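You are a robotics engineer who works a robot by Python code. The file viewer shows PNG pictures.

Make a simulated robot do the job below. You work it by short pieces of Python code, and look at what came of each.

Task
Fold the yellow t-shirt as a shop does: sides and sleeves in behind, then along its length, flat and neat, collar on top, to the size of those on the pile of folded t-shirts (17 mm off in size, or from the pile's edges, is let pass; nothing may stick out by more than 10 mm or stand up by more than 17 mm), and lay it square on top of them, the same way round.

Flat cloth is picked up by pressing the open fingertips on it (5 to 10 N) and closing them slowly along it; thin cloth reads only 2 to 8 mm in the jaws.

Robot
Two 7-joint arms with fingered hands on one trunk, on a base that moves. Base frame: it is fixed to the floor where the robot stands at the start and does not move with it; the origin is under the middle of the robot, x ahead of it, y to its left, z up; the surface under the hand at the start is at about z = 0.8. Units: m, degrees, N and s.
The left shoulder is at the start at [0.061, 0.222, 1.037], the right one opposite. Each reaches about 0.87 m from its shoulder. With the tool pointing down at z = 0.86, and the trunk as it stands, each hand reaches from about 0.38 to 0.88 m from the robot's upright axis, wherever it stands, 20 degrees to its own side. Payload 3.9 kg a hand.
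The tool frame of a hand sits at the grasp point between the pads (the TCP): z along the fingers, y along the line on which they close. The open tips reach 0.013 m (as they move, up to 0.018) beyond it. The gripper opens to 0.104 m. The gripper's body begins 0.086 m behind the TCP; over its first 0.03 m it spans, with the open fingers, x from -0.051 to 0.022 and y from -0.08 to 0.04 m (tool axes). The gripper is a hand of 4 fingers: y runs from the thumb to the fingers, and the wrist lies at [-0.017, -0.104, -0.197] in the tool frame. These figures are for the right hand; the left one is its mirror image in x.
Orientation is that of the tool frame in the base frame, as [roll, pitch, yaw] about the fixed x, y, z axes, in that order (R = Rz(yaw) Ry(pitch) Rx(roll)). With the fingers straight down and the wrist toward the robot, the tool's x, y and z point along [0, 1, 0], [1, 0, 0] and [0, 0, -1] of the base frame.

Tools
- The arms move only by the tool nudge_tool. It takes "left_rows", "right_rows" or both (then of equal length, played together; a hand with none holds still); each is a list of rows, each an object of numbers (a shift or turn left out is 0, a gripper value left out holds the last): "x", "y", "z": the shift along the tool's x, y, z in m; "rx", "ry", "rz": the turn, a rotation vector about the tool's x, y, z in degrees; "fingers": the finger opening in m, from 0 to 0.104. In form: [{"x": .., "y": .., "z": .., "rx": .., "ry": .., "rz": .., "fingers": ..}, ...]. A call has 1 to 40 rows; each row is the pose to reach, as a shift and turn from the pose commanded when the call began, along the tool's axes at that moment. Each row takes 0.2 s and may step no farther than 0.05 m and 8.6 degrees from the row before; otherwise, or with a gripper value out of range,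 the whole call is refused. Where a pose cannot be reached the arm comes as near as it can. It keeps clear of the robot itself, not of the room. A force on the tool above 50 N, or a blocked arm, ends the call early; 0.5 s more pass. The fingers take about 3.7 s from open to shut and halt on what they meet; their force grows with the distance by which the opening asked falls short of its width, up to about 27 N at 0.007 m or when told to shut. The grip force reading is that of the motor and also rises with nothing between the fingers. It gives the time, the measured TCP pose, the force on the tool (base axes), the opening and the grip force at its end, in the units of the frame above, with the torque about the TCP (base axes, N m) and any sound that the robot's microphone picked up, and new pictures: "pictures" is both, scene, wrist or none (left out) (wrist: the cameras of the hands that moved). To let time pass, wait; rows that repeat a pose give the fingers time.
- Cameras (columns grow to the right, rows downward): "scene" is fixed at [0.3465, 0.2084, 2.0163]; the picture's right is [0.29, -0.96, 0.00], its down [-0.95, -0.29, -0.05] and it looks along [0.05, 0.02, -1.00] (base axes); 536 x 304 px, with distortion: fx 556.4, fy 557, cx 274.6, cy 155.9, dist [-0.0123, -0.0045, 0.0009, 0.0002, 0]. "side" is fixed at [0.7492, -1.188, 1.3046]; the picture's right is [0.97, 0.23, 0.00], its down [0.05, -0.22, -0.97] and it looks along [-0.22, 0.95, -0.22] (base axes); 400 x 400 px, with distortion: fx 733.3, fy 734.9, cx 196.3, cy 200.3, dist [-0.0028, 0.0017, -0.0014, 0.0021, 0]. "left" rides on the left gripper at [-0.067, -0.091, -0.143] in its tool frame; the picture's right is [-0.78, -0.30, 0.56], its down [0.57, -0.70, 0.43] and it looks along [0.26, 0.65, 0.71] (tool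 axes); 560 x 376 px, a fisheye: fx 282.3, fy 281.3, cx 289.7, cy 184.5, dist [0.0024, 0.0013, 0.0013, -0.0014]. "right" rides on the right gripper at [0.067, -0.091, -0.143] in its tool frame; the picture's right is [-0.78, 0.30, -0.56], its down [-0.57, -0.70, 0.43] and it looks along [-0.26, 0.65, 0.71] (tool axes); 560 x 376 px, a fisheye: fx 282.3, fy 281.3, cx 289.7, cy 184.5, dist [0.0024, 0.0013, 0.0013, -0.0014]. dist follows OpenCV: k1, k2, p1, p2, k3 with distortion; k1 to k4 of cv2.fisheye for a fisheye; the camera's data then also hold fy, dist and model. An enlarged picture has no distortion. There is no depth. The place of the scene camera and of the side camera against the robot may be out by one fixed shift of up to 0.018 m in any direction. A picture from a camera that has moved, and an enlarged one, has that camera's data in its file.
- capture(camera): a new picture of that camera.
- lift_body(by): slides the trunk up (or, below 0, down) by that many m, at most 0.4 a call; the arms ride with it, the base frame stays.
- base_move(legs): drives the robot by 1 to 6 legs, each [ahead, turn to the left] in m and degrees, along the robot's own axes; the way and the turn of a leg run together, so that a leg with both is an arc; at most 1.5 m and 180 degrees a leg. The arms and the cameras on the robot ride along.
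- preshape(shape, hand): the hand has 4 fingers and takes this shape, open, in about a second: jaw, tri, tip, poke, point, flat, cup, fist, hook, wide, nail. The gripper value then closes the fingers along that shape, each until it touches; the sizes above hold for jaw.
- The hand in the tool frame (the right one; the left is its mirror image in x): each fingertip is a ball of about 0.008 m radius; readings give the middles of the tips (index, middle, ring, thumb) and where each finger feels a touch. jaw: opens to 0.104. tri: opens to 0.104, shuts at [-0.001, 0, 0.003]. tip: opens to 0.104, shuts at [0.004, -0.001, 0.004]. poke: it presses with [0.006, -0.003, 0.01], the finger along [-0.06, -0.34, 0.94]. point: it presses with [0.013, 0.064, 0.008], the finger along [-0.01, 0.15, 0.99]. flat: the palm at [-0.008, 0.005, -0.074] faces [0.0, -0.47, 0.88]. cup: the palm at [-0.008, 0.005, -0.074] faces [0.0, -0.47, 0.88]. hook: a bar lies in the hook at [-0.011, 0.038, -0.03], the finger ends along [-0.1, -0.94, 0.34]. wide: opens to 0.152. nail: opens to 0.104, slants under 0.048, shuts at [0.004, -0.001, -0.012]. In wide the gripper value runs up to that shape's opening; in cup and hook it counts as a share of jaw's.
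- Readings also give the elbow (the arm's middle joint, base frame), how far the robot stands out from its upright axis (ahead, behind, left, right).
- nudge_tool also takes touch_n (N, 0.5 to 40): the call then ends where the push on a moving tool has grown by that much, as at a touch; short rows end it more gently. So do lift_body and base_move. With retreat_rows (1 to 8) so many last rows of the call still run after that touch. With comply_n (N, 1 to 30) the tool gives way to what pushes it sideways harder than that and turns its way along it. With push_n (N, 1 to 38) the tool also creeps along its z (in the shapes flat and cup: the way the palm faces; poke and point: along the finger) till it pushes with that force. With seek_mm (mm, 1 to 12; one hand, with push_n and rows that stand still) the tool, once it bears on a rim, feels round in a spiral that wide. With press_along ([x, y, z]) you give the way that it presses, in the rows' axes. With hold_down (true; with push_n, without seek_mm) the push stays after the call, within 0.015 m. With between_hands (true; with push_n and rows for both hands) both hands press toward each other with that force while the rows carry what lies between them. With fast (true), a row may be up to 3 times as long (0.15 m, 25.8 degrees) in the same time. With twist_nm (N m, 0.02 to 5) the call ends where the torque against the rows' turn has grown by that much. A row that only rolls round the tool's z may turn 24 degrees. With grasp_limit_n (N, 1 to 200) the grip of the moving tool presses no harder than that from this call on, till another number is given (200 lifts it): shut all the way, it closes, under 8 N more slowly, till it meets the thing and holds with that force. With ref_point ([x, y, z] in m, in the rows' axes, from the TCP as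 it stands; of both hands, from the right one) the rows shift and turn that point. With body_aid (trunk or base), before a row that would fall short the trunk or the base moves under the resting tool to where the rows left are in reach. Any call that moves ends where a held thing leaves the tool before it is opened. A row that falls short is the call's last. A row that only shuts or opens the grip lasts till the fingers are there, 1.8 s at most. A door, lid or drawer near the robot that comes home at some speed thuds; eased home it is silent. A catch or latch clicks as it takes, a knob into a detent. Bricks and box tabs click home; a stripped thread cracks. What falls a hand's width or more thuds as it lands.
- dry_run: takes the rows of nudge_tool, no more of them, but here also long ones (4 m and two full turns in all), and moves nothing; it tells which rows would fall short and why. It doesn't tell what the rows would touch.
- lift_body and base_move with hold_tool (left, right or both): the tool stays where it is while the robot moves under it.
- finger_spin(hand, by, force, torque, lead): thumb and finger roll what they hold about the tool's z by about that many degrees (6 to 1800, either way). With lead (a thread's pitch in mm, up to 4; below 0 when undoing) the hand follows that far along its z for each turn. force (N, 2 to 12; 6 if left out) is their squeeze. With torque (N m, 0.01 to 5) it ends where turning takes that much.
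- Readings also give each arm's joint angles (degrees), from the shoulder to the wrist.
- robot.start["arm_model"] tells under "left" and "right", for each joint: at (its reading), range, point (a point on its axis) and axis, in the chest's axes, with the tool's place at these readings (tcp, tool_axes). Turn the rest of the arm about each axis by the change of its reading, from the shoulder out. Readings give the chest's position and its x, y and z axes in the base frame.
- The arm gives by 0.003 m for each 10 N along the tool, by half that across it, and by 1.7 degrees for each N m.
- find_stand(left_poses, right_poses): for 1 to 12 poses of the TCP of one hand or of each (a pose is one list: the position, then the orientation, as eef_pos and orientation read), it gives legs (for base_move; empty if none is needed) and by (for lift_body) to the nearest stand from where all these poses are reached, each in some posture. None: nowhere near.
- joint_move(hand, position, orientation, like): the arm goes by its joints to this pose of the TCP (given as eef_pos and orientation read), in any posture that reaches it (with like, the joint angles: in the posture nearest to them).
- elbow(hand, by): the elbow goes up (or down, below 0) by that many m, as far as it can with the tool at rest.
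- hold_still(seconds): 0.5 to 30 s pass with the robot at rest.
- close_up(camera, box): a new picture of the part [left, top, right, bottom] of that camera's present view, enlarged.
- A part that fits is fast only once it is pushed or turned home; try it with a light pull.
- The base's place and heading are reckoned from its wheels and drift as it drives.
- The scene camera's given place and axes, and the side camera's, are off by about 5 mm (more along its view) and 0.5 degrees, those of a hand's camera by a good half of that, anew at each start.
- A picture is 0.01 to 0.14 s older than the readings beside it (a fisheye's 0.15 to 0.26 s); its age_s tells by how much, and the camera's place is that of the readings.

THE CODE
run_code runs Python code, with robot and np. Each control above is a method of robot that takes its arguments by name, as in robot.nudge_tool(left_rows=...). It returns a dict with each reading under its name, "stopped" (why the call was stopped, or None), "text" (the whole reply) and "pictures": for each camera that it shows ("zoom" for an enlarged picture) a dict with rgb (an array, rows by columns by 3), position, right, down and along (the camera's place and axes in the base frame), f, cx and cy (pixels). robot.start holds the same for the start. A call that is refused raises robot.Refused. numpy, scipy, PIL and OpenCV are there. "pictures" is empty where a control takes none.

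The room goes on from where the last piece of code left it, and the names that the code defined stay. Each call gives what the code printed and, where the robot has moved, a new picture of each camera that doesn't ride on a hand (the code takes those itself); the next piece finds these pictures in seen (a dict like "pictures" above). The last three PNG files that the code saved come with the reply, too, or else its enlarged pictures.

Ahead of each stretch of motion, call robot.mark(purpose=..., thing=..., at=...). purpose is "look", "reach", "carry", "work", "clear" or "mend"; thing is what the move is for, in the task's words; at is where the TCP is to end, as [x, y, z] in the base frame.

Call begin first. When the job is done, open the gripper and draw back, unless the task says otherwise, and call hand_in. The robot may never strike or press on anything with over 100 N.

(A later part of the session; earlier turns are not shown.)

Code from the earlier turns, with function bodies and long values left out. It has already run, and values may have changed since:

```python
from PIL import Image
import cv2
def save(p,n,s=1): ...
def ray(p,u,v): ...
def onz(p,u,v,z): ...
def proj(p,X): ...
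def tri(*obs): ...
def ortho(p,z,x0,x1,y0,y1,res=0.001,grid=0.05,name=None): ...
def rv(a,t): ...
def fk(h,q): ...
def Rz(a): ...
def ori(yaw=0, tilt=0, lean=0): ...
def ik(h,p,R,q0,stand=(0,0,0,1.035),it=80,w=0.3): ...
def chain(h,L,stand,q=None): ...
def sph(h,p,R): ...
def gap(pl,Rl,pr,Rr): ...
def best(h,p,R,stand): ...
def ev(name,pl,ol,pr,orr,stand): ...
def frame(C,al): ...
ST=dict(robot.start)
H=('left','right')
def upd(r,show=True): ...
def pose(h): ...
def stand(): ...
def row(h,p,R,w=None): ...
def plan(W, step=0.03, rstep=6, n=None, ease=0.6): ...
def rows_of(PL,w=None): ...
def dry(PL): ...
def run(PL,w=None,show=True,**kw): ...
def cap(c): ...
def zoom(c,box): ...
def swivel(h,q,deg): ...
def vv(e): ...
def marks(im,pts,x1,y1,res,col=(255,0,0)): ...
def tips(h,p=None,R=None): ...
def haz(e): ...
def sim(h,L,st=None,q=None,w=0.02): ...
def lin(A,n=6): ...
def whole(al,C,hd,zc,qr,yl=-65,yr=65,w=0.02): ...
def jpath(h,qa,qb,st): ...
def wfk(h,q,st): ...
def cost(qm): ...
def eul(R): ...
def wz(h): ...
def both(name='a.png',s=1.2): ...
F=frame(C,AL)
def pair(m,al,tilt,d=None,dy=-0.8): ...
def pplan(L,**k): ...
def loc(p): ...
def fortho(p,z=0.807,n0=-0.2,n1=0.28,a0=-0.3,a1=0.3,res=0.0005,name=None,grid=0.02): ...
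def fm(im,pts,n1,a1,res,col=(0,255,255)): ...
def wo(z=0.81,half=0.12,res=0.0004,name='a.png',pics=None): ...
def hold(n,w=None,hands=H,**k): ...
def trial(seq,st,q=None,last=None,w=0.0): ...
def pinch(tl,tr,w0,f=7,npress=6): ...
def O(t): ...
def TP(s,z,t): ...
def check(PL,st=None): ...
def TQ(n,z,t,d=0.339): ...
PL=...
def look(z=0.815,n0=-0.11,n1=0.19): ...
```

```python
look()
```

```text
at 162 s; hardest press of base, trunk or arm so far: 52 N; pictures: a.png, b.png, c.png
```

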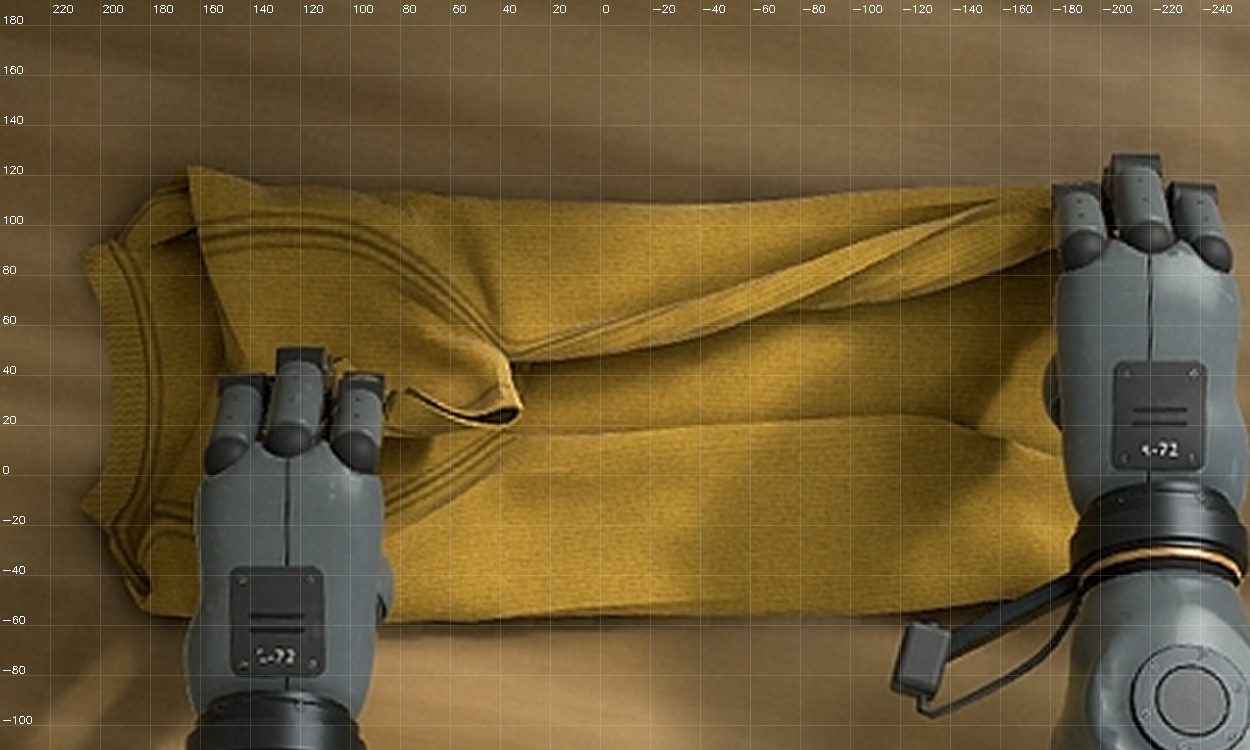

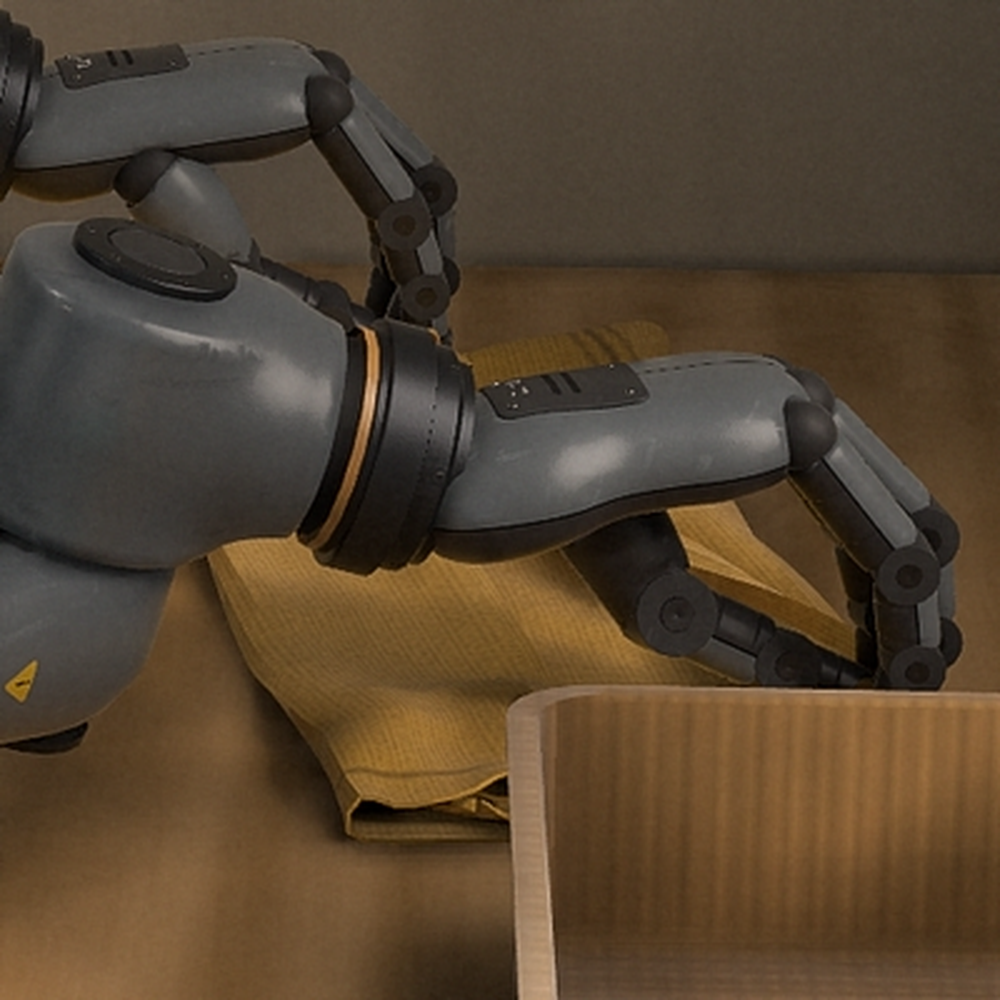

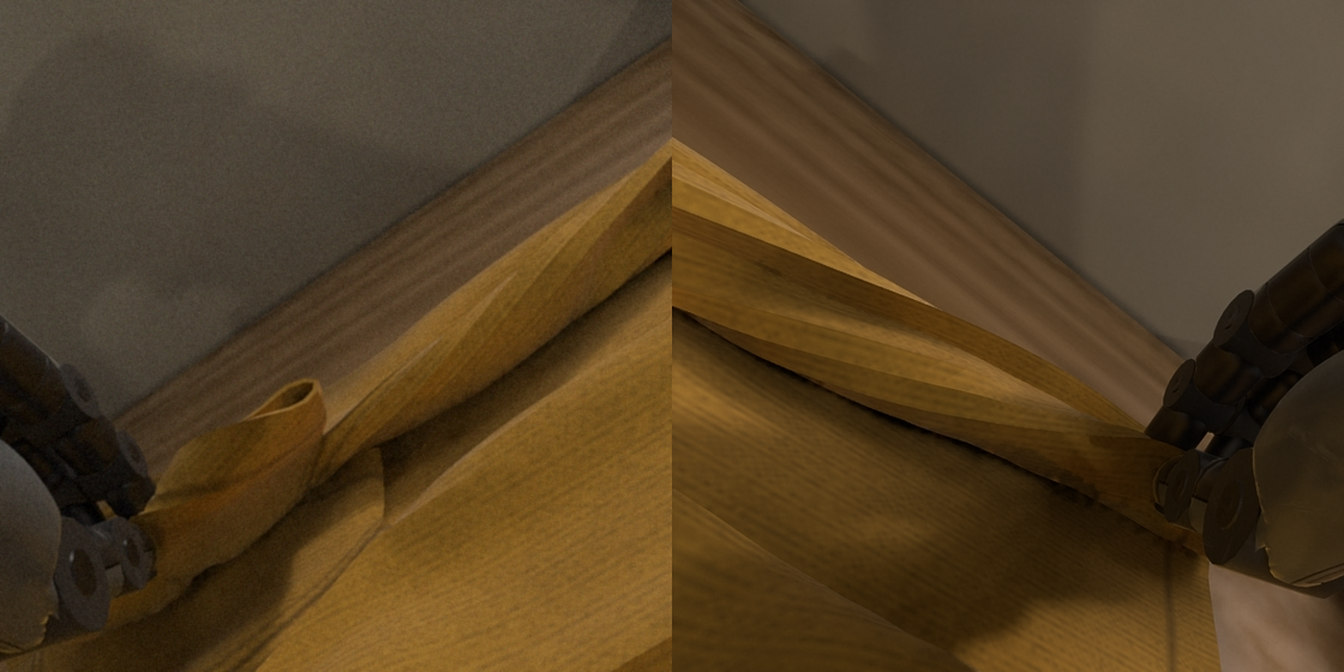

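```python
for h in H: print(h,[np.round([*loc(t),t[2]],3) for t in tips(h)])
seqL=[(0.019,0.851,33,0.008),(0.017,0.851,28,0.014),(0.013,0.849,22,0.02),(0.006,0.846,16,0.024),(-0.004,0.843,10,0.026),(-0.016,0.841,4,0.028),(-0.029,0.840,0,0.028),(-0.042,0.840,-3,0.028),(-0.053,0.842,-4,0.028),(-0.060,0.850,-4,0.028),(-0.063,0.866,-2,0.028),(-0.063,0.882,0,0.028),(-0.062,0.892,0,0.028)]
seqR=[(0.099,0.834,33,0.008),(0.097,0.835,28,0.014),(0.093,0.835,22,0.02),(0.085,0.834,16,0.024),(0.074,0.833,10,0.026),(0.061,0.832,4,0.028),(0.047,0.832,0,0.028),(0.033,0.832,-3,0.028),(0.021,0.834,-4,0.028),(0.012,0.843,-4,0.028),(0.007,0.860,-2,0.028),(0.005,0.878,0,0.028),(0.005,0.89,0,0.028)]
PL={'left':[(F(n,0.098,z),O(t)) for n,z,t,w in seqL],'right':[(F(n,-0.191,z),O(t)) for n,z,t,w in seqR]}
print(check(PL))
```

```text
left [array([0.03 , 0.089, 0.852]), array([0.028, 0.108, 0.852]), array([0.023, 0.127, 0.851]), array([0.018, 0.097, 0.847])]
right [array([ 0.11 , -0.183,  0.836]), array([ 0.11 , -0.203,  0.836]), array([ 0.102, -0.221,  0.834]), array([ 0.096, -0.193,  0.832])]
left err 0.000 mg 13 zmin 0.91 haz 0.137 v 0.37 [  2.  29. -20. 131.  10. -88.  34.]
right err 0.000 mg 26 zmin 0.94 haz 9.000 v -9.00 [ 26.  29. -41. 114.  11. -89.  53.]
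gap 0.115 ok True
True
at 162 s; hardest press of base, trunk or arm so far: 52 N; pictures: none, as the robot has not moved
```

```python
robot.mark(purpose='work',thing='yellow t-shirt: lay the far side and sleeve flat and let go',at=list(F(0.005,-0.191,0.89)))
run(PL,{'left':[s[3] for s in seqL],'right':[s[3] for s in seqR]})
look()
```

```text
t 165.3 stopped: None | base [-0.0, 0.0022, 20.3] chest z 1.1856 out [0.62, 0.24, 0.43, 0.41]
  l [0.3933, 0.3664, 0.8921] [-179.7, 0.2, 109.9] F [0.2, 0.3, -0.2] w 0.0266 g 0.1 
     q [2.5, 30.5, -19.7, 130.9, 11.8, -87.6, 34.0] elb [-0.0199, 0.3769, 0.9328]
  r [0.5546, 0.1168, 0.8894] [179.6, -0.1, 110.0] F [0.2, 0.1, -0.8] w 0.0282 g 0.1 
     q [26.4, 28.9, -41.3, 114.1, 10.4, -88.1, 54.0] elb [0.3292, -0.2339, 0.9631]
   left joints allow a turn about the tool's z of [240.0, -70.0]
   right joints allow a turn about the tool's z of [60.0, -230.0]
   hardest press of base, trunk or arm so far 52 N
   stops so far 1
at 165 s; hardest press of base, trunk or arm so far: 52 N; pictures: scene, side, a.png, b.png, c.png
```

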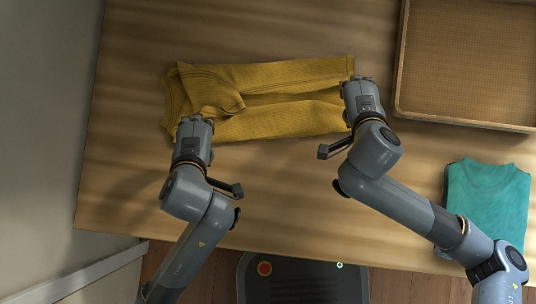

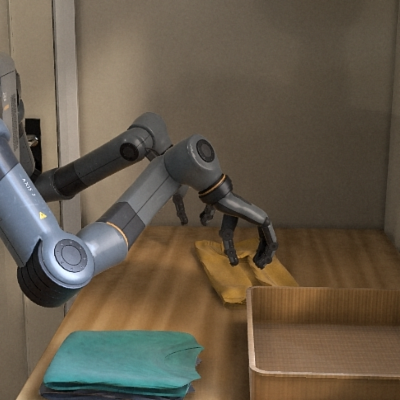

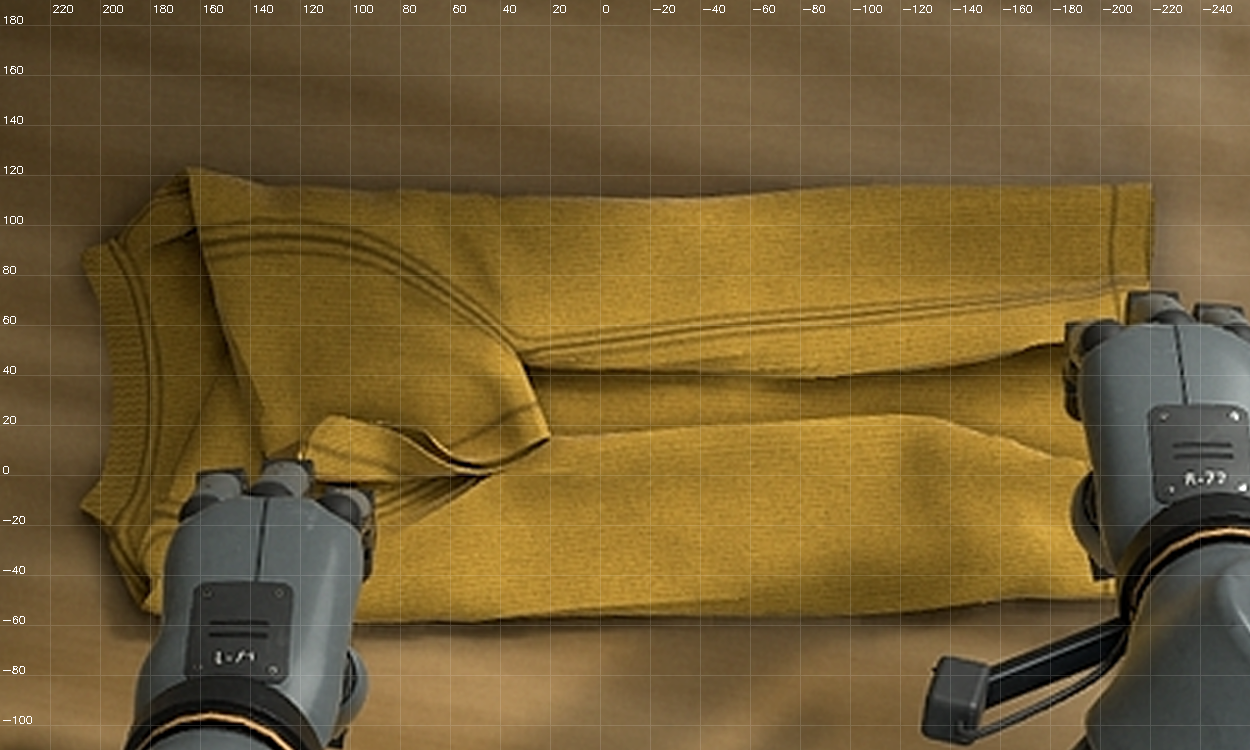

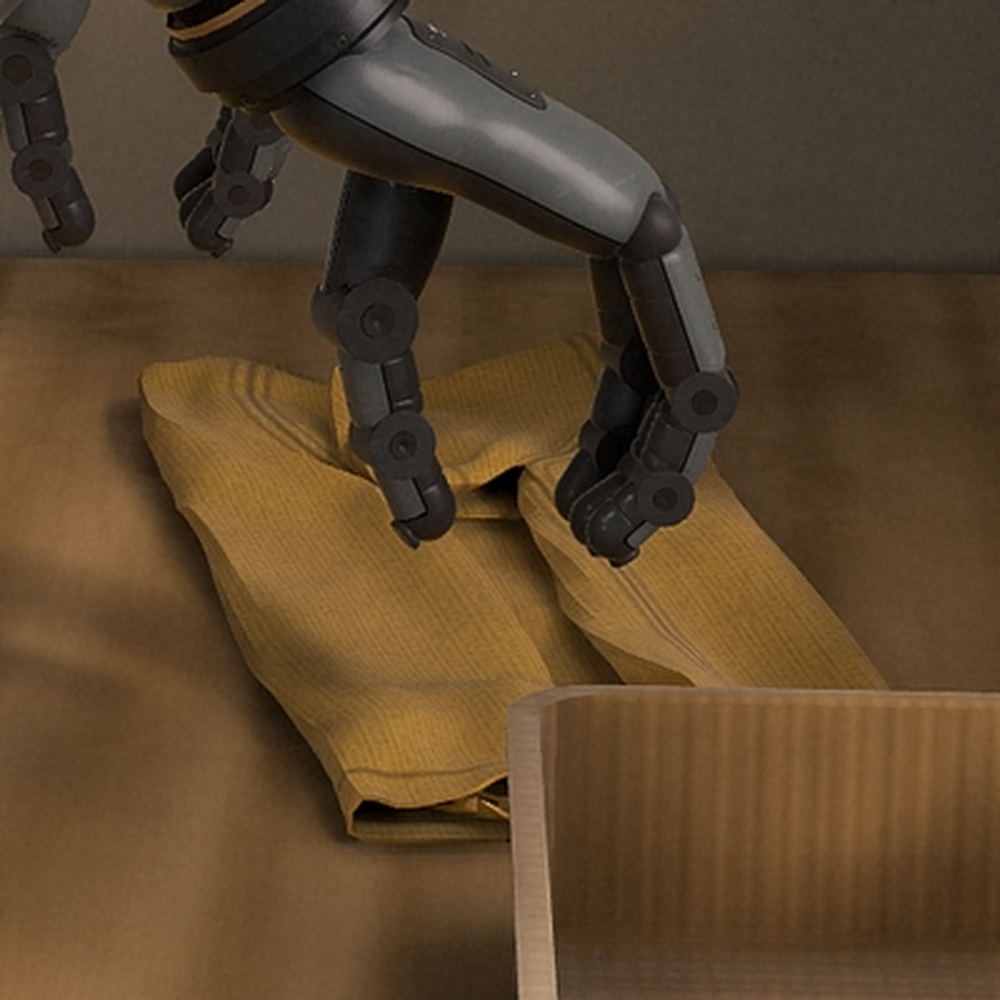

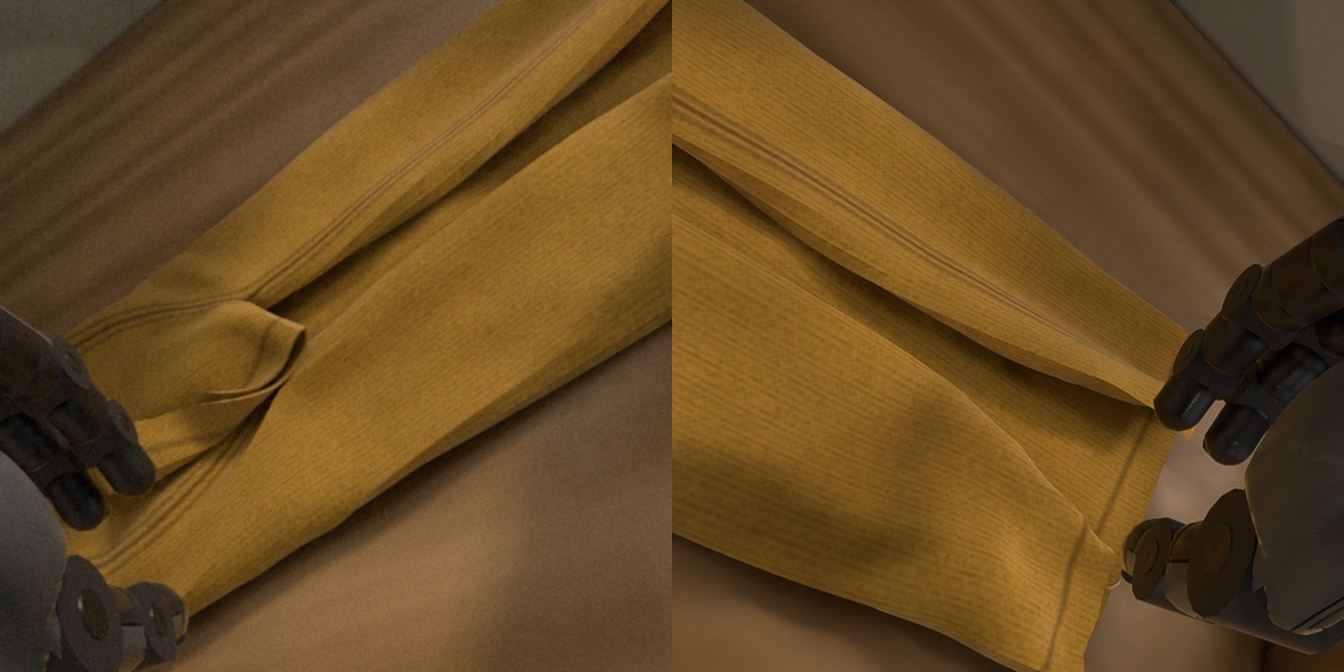

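```python
zl=zoom('left',[200,130,380,280]); save(zl,'a.png',2)
zr=cap('right'); save(zr,'b.png',2)
zs=zoom('side',[185,230,265,285]); save(zs,'c.png',2.5)
print(zl['rgb'].shape)
```

```text
(560, 560, 3)
at 165 s; hardest press of base, trunk or arm so far: 52 N; pictures: a.png, b.png, c.png
```

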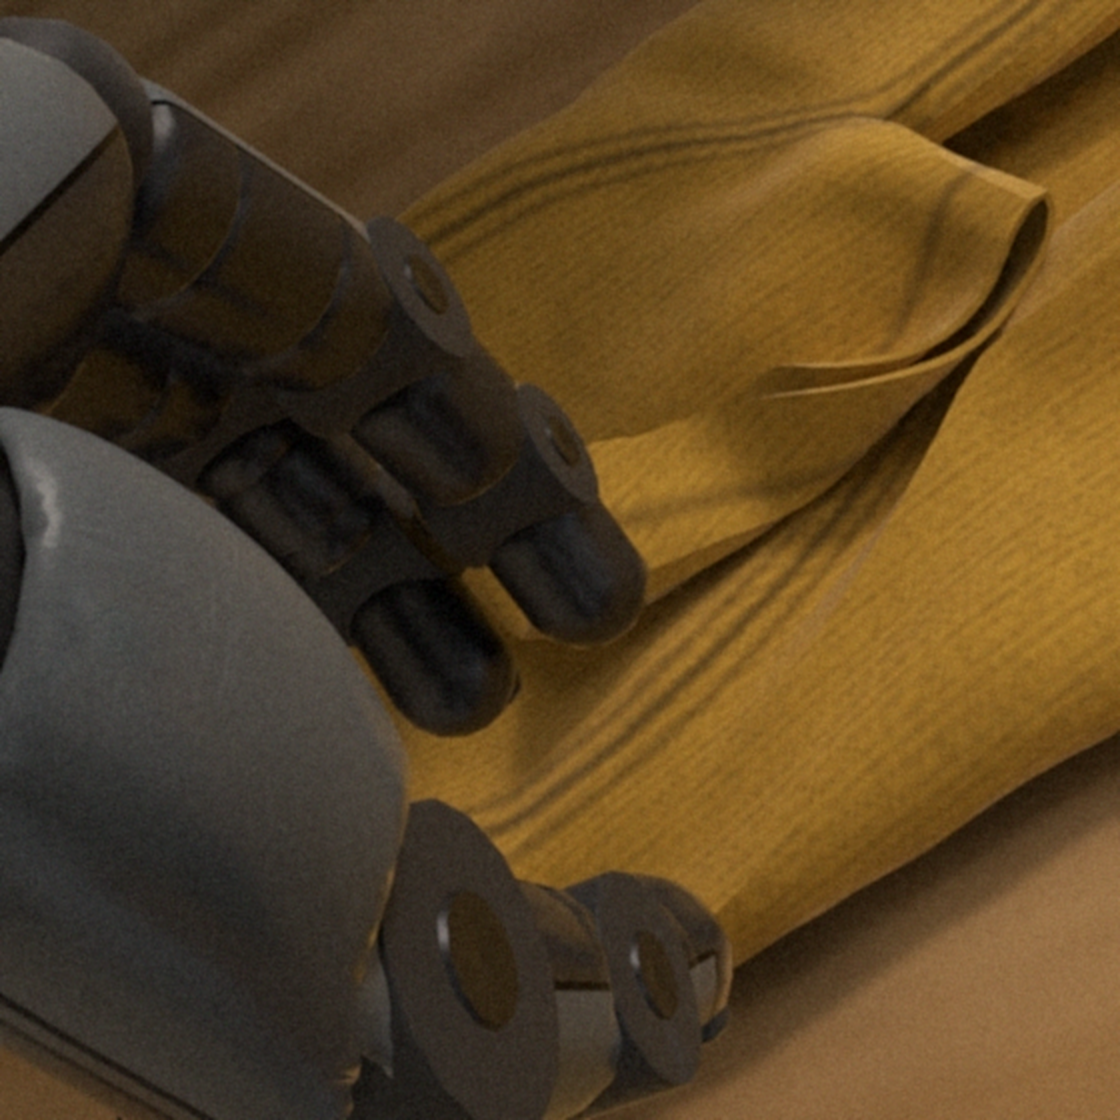

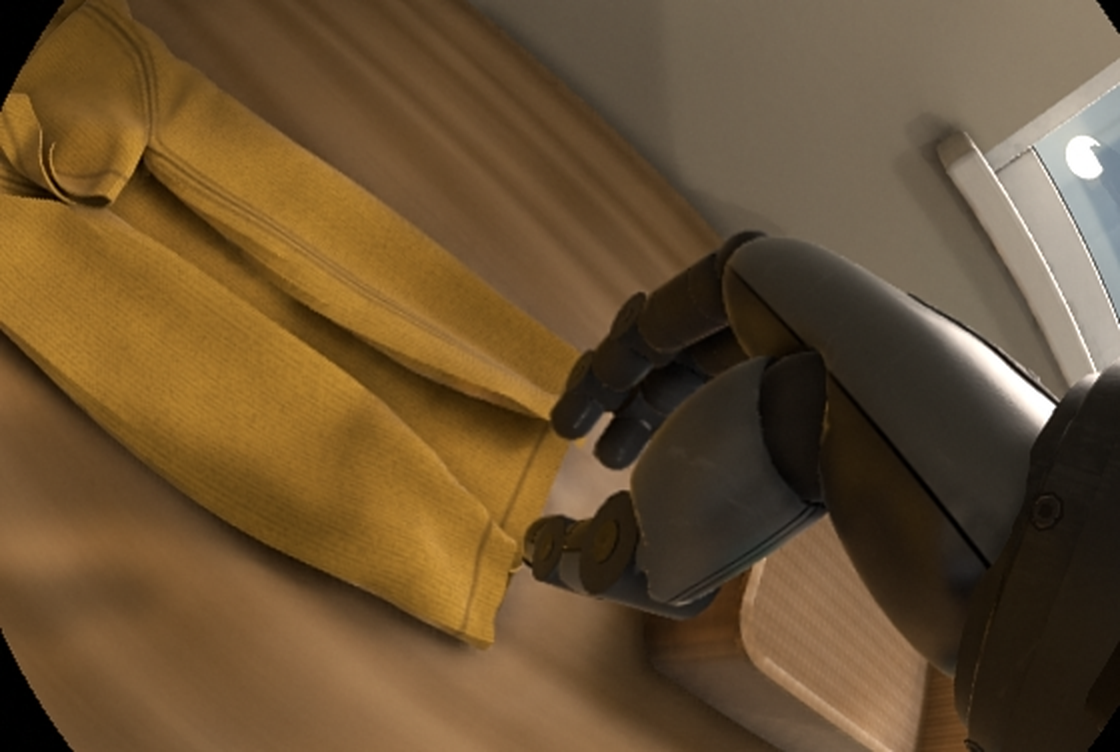

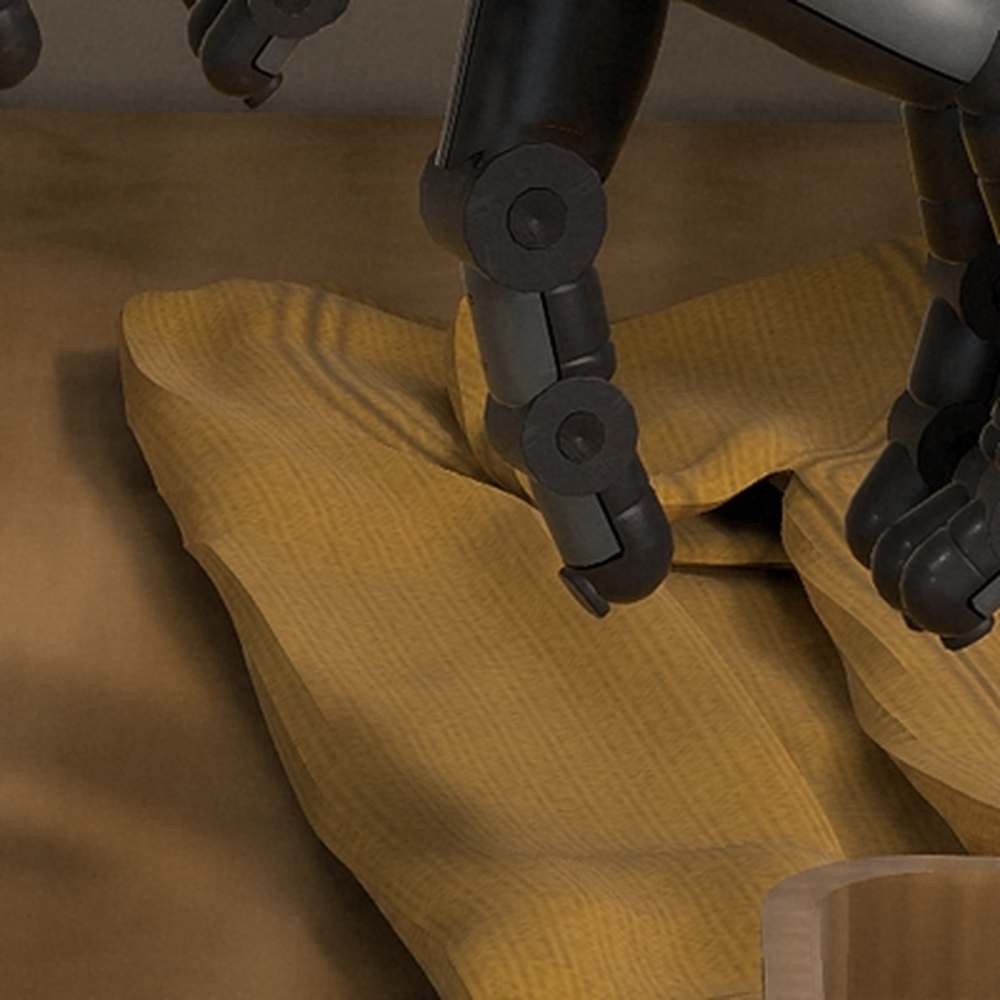

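```python
Zs=zoom('scene',[165,50,265,150]); 
zr2=zoom('right',[0,20,110,130])
im=np.hstack([cv2.resize(Zs['rgb'],(700,700)),cv2.resize(zr2['rgb'],(700,700))]); Image.fromarray(np.clip(im*1.4,0,255).astype(np.uint8)).save('a.png'); print(Zs['rgb'].shape,zr2['rgb'].shape)
```

```text
(306, 536, 3) (560, 560, 3)
at 165 s; hardest press of base, trunk or arm so far: 52 N; pictures: a.png
```

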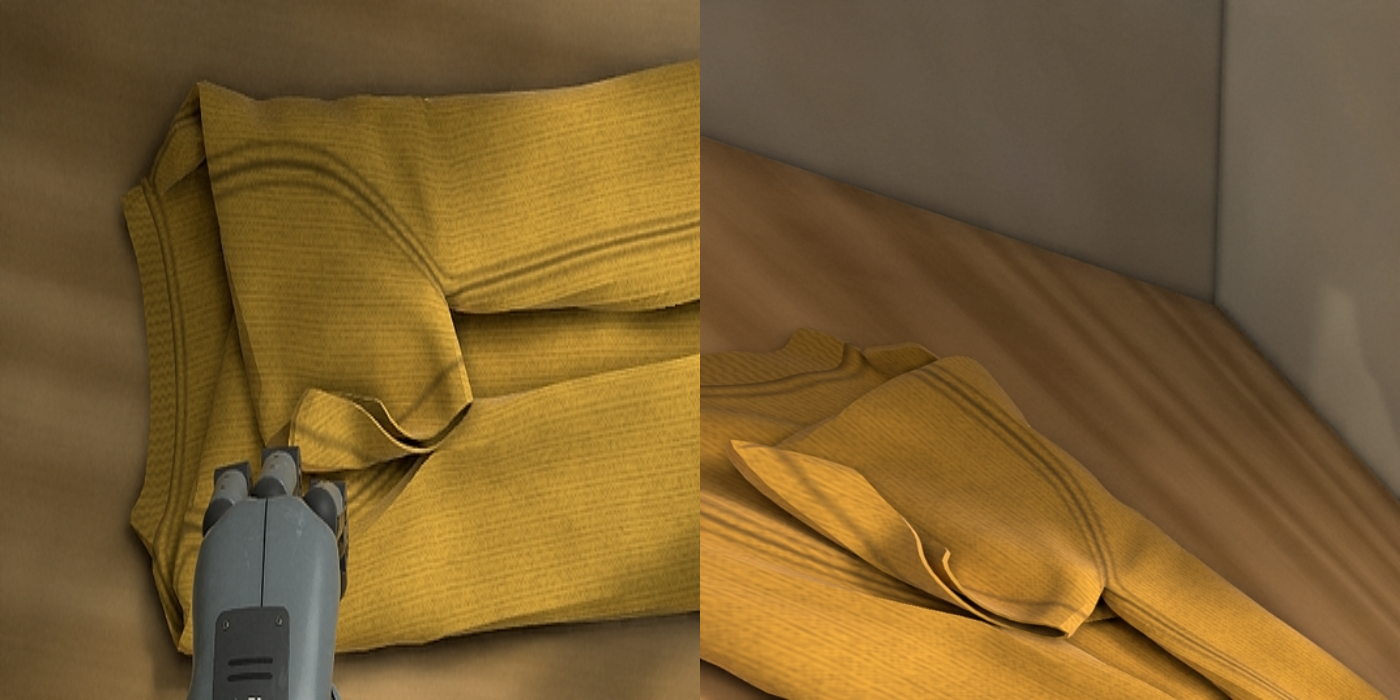

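```python
def T2(a,b):
    X,e=tri((Zs,a[0]*536/700,a[1]*306/700),(zr2,(b[0]-700)*0.8,b[1]*0.8)); return np.round([*loc(X),X[2]],3),e
print('cuff low corner',T2((471,403),(1068,636)))
print('armpit',T2((447,283),(1108,588)))
print('cuff inner tip',T2((362,400),(945,550)))
print('cuff top',T2((308,390),(850,468)))
print('cuff top corner',T2((290,440),(733,441)))
print('shoulder ridge',T2((200,82),(955,357)))
print('shoulder seam',T2((210,175),(915,372)))
print('collar tip',T2((122,198),(800,329)))
```

```text
cuff low corner (array([0.013, 0.019, 0.834]), [0.0018, 0.0018])
armpit (array([0.048, 0.031, 0.836]), [0.0003, 0.0003])
cuff inner tip (array([0.019, 0.078, 0.828]), [0.0027, 0.0027])
cuff top (array([0.021, 0.105, 0.841]), [0.0018, 0.0018])
cuff top corner (array([0.004, 0.116, 0.845]), [0.0003, 0.0003])
shoulder ridge (array([0.113, 0.161, 0.841]), [0.0035, 0.0035])
shoulder seam (array([0.088, 0.156, 0.839]), [0.0004, 0.0004])
collar tip (array([0.086, 0.208, 0.818]), [0.0018, 0.0018])
at 165 s; hardest press of base, trunk or arm so far: 52 N; pictures: none, as the robot has not moved
```

```python
da=0.086
PL=plan({'left':[(F(-0.01,0.092,0.888),O(0)),(F(0.04,da,0.868),O(0)),(F(0.052,da,0.843),O(0))]},step=0.026)
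seq=[(0.048,0.833),(0.038,0.830),(0.026,0.829),(0.013,0.829),(0.0,0.829),(-0.012,0.830),(-0.024,0.831),(-0.034,0.834),(-0.040,0.845),(-0.040,0.862),(-0.034,0.878),(-0.028,0.885)]
n0=len(PL['left']); PL['left']+= [(F(n,da,z),O(0)) for n,z in seq]
print(n0)
if check(PL):
    robot.mark(purpose='work',thing='yellow t-shirt: stroke the turned-up cuff flat',at=list(F(-0.028,da,0.885)))
    run(PL,0.006)
    look()
```

```text
7
left err 0.000 mg 15 zmin 0.93 haz 0.132 v 0.38 [  8.  29. -22. 124.  11. -86.  35.]
gap 0.093 ok True
t 169.5 stopped: None | base [-0.0, 0.0022, 20.3] chest z 1.185 out [0.62, 0.24, 0.42, 0.41]
  l [0.4299, 0.3664, 0.8848] [179.8, -0.2, 109.9] F [0.0, 0.4, 0.0] w 0.0055 g 0.0 
     q [8.2, 28.9, -22.0, 123.8, 10.8, -85.9, 34.6] elb [0.011, 0.3779, 0.9332]
  r [0.5547, 0.1168, 0.8893] [179.6, -0.1, 110.0] F [0.1, 0.2, -0.7] w 0.0282 g 0.1 
     q [26.4, 28.9, -41.2, 114.2, 10.4, -88.1, 54.0] elb [0.3292, -0.2339, 0.9631]
   left joints allow a turn about the tool's z of [230.0, -70.0]
   hardest press of base, trunk or arm so far 52 N
   stops so far 1
at 169 s; hardest press of base, trunk or arm so far: 52 N; pictures: scene, side, a.png, b.png, c.png
```

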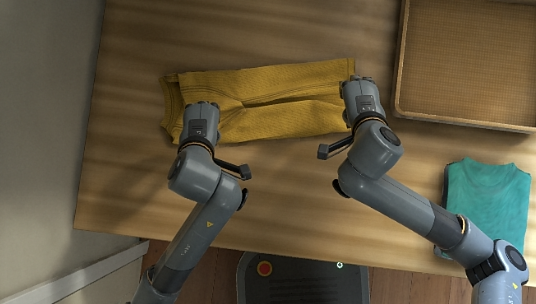

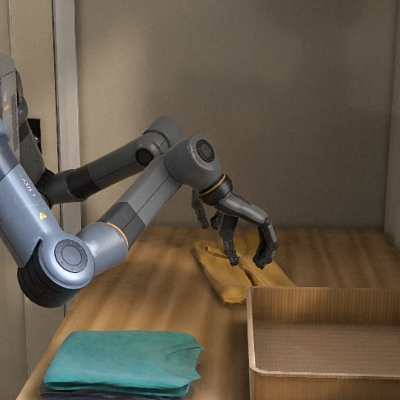

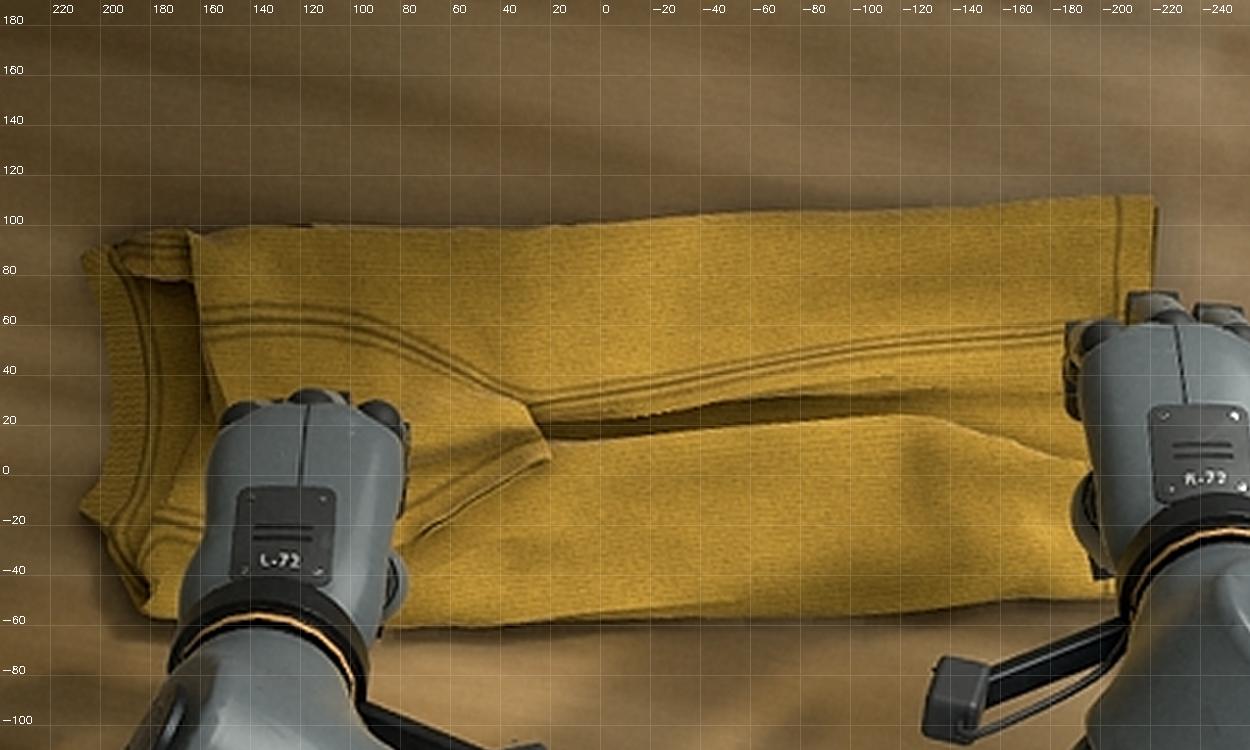

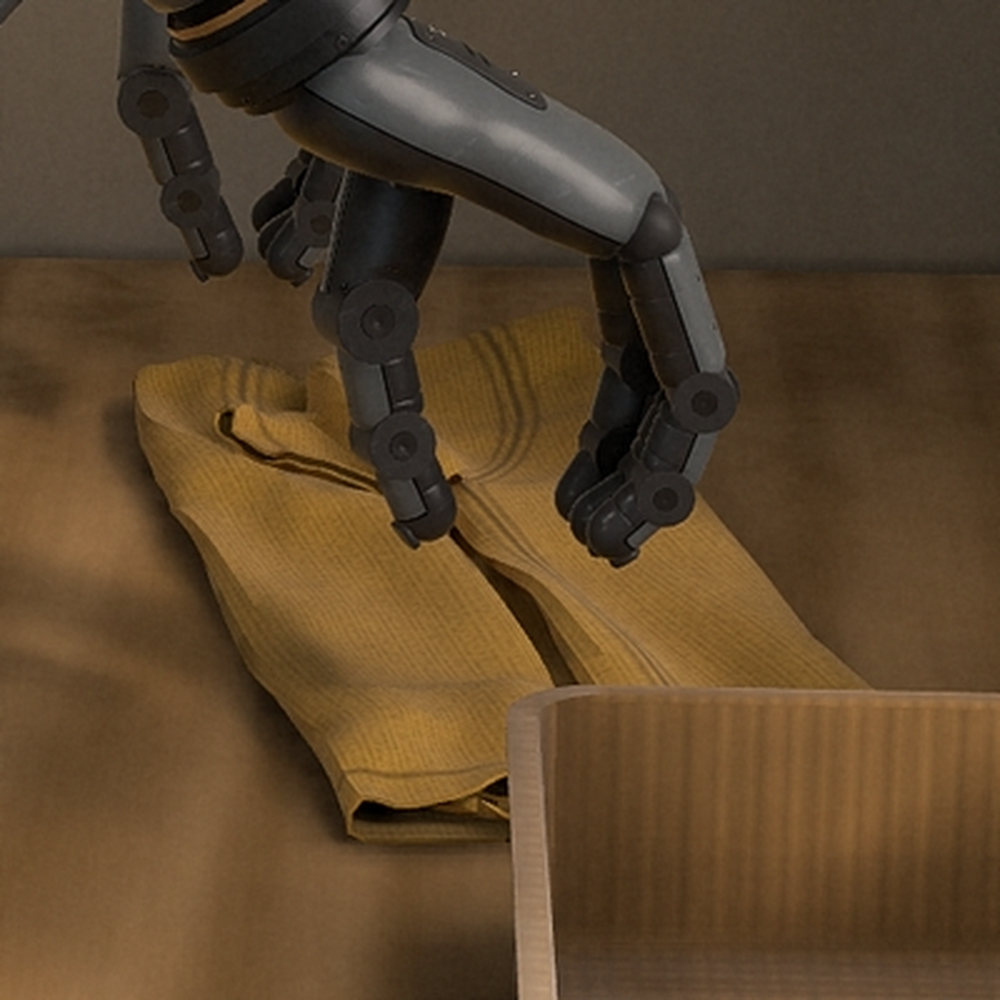

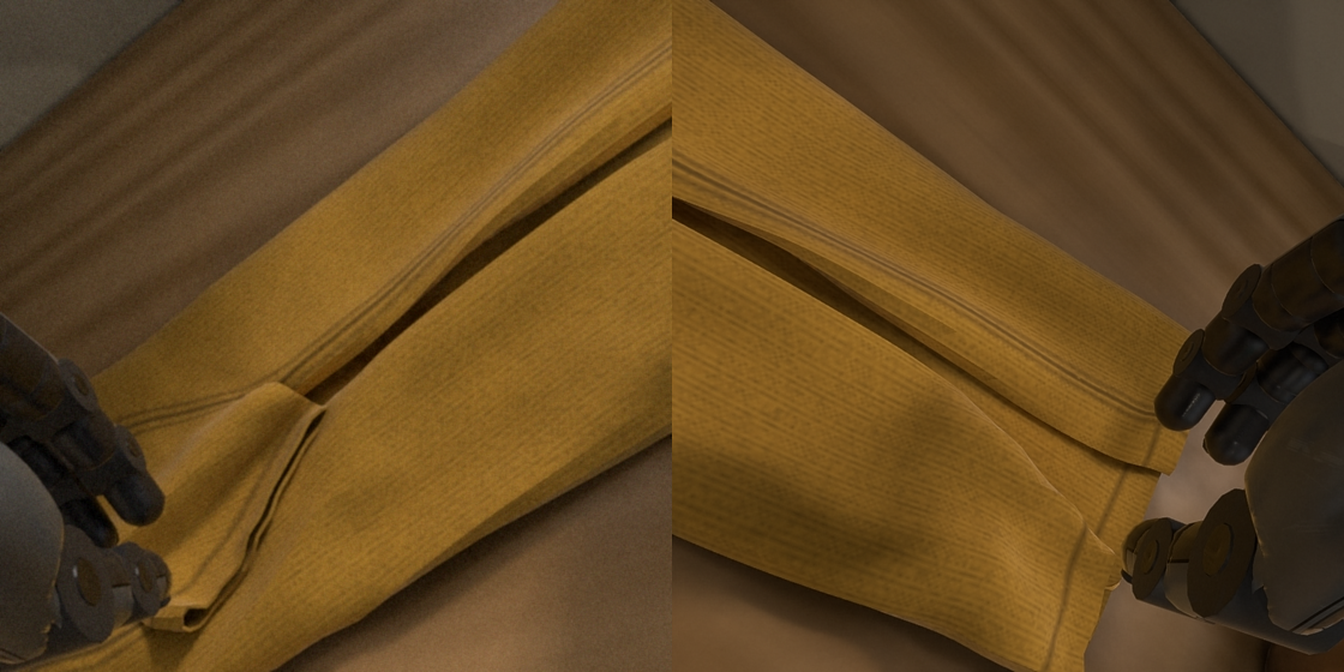

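```python
Zs=zoom('scene',[150,50,260,160]); 
zr2=zoom('right',[0,20,110,130])
im=np.hstack([cv2.resize(Zs['rgb'],(700,700)),cv2.resize(zr2['rgb'],(700,700))]); Image.fromarray(np.clip(im*1.4,0,255).astype(np.uint8)).save('a.png'); print(Zs['rgb'].shape,zr2['rgb'].shape)
save(cap('left'),'b.png',2)
```

```text
(306, 536, 3) (560, 560, 3)
at 169 s; hardest press of base, trunk or arm so far: 52 N; pictures: a.png, b.png
```

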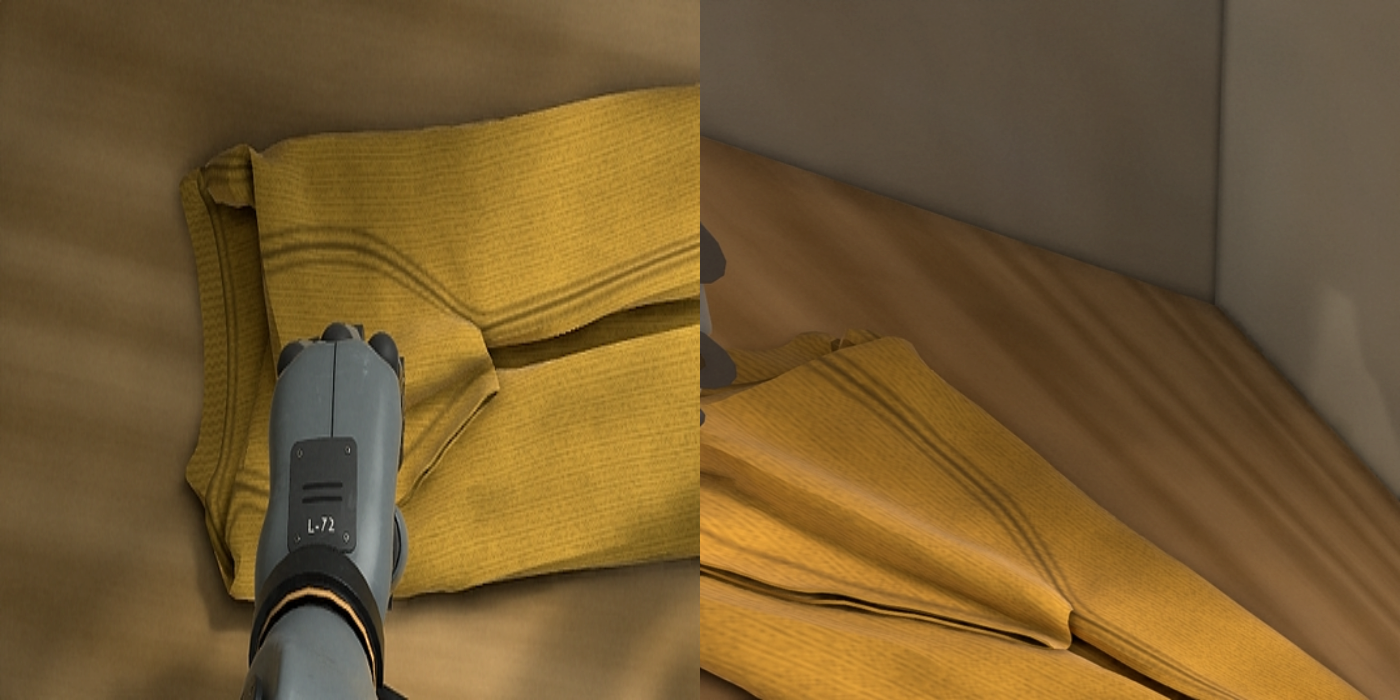

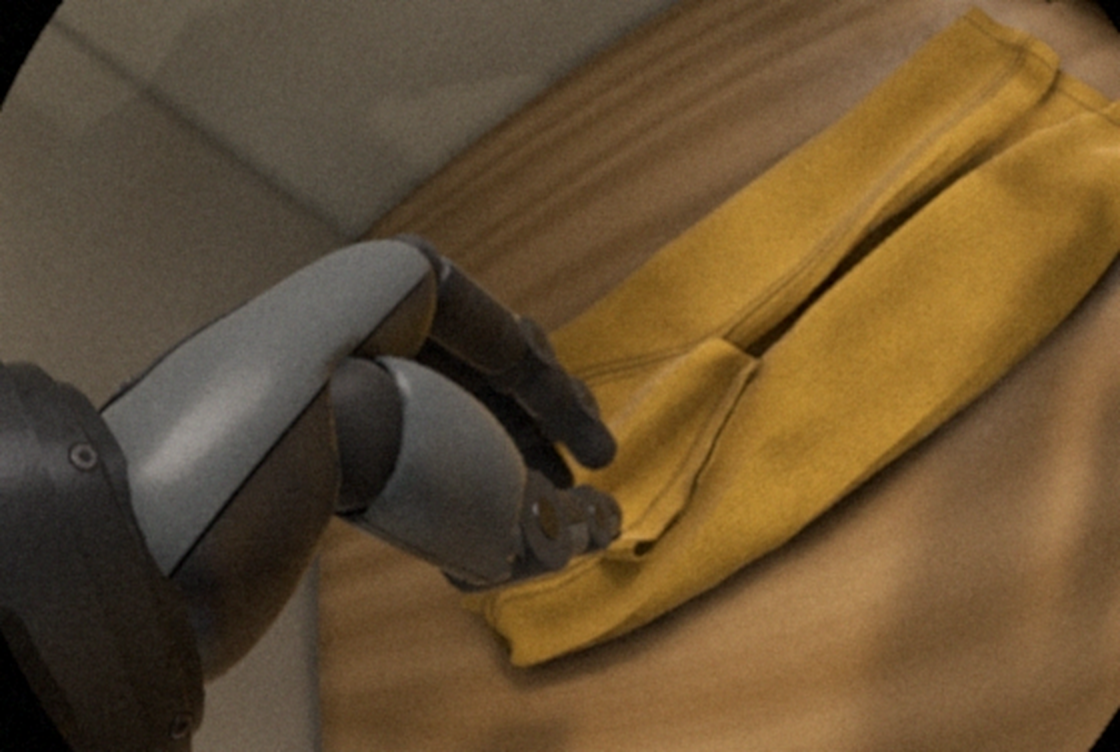

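```python
print('ridge',T2((252,150),(897,337)))
print('seam',T2((262,255),(810,358)))
print('armpit',T2((482,325),(1072,608)))
print('cuff corner',T2((497,392),(1068,648)))
def fp(h,n,a,z,R,w):
    # TCP for the middle fingertip's centre at F(n,a,z)
    y=0.008+w/2; t=np.array([0.011 if h=='left' else -0.011,y,0.004]); return F(n,a,z)-R@t
R1=O(-15); w=0.03
SL=[(0.03,0.125,0.888),(0.068,0.13,0.876),(0.080,0.13,0.856),(0.094,0.13,0.838),(0.104,0.13,0.825)]
SR=[(0.055,-0.16,0.875),(0.080,-0.11,0.85),(0.092,-0.10,0.834),(0.102,-0.10,0.826),(0.111,-0.10,0.821)]
PL=plan({'left':[(fp('left',*s,R1,w),R1) for s in SL],'right':[(fp('right',*s,R1,w),R1) for s in SR]},step=0.014)
print(len(PL['left']),check(PL))
```

```text
ridge (array([0.088, 0.158, 0.85 ]), [0.0006, 0.0006])
seam (array([0.055, 0.154, 0.843]), [0.0001, 0.0001])
armpit (array([0.026, 0.027, 0.838]), [0.0004, 0.0004])
cuff corner (array([0.007, 0.018, 0.831]), [0.0045, 0.0045])
left err 0.000 mg 16 zmin 0.94 haz 0.131 v 0.38 [ 32.  26. -21.  85.  26. -85.  26.]
right err 0.000 mg 19 zmin 0.97 haz 9.000 v -9.00 [ 51.   9. -45.  67.  25. -82.  51.]
gap 0.020 ok True
16 True
at 169 s; hardest press of base, trunk or arm so far: 52 N; pictures: none, as the robot has not moved
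```

```python
SL=[(0.03,0.125,0.888),(0.066,0.128,0.877),(0.079,0.128,0.858),(0.092,0.128,0.839),(0.101,0.128,0.825)]
SR=[(0.055,-0.16,0.875),(0.080,-0.11,0.85),(0.092,-0.10,0.834),(0.102,-0.10,0.826),(0.111,-0.10,0.821)]
PL=plan({'left':[(fp('left',*s,R1,w),R1) for s in SL],'right':[(fp('right',*s,R1,w),R1) for s in SR]},step=0.015)
if check(PL):
    robot.mark(purpose='work',thing='yellow t-shirt: press the far crease flat',at=list(PL['left'][-1][0]))
    run(PL,0.03,show=False)
    hold(5,push_n=7); print([(ST[h+'_eef_pos'],ST[h+'_force'],np.round(tips(h)[:,2],3)) for h in H])
    look()
```

```text
left err 0.000 mg 16 zmin 0.94 haz 0.131 v 0.38 [ 32.  26. -21.  86.  26. -85.  26.]
right err 0.000 mg 19 zmin 0.97 haz 9.000 v -9.00 [ 51.   9. -45.  67.  25. -82.  51.]
gap 0.019 ok True
[([0.5166, 0.4315, 0.8253], [0.3, 0.6, 4.4], array([0.816, 0.816, 0.819, 0.829])), ([0.5972, 0.2418, 0.823], [0.0, 0.7, 4.2], array([0.814, 0.814, 0.817, 0.826]))]
at 175 s; hardest press of base, trunk or arm so far: 52 N; pictures: scene, side, a.png, b.png, c.png
```

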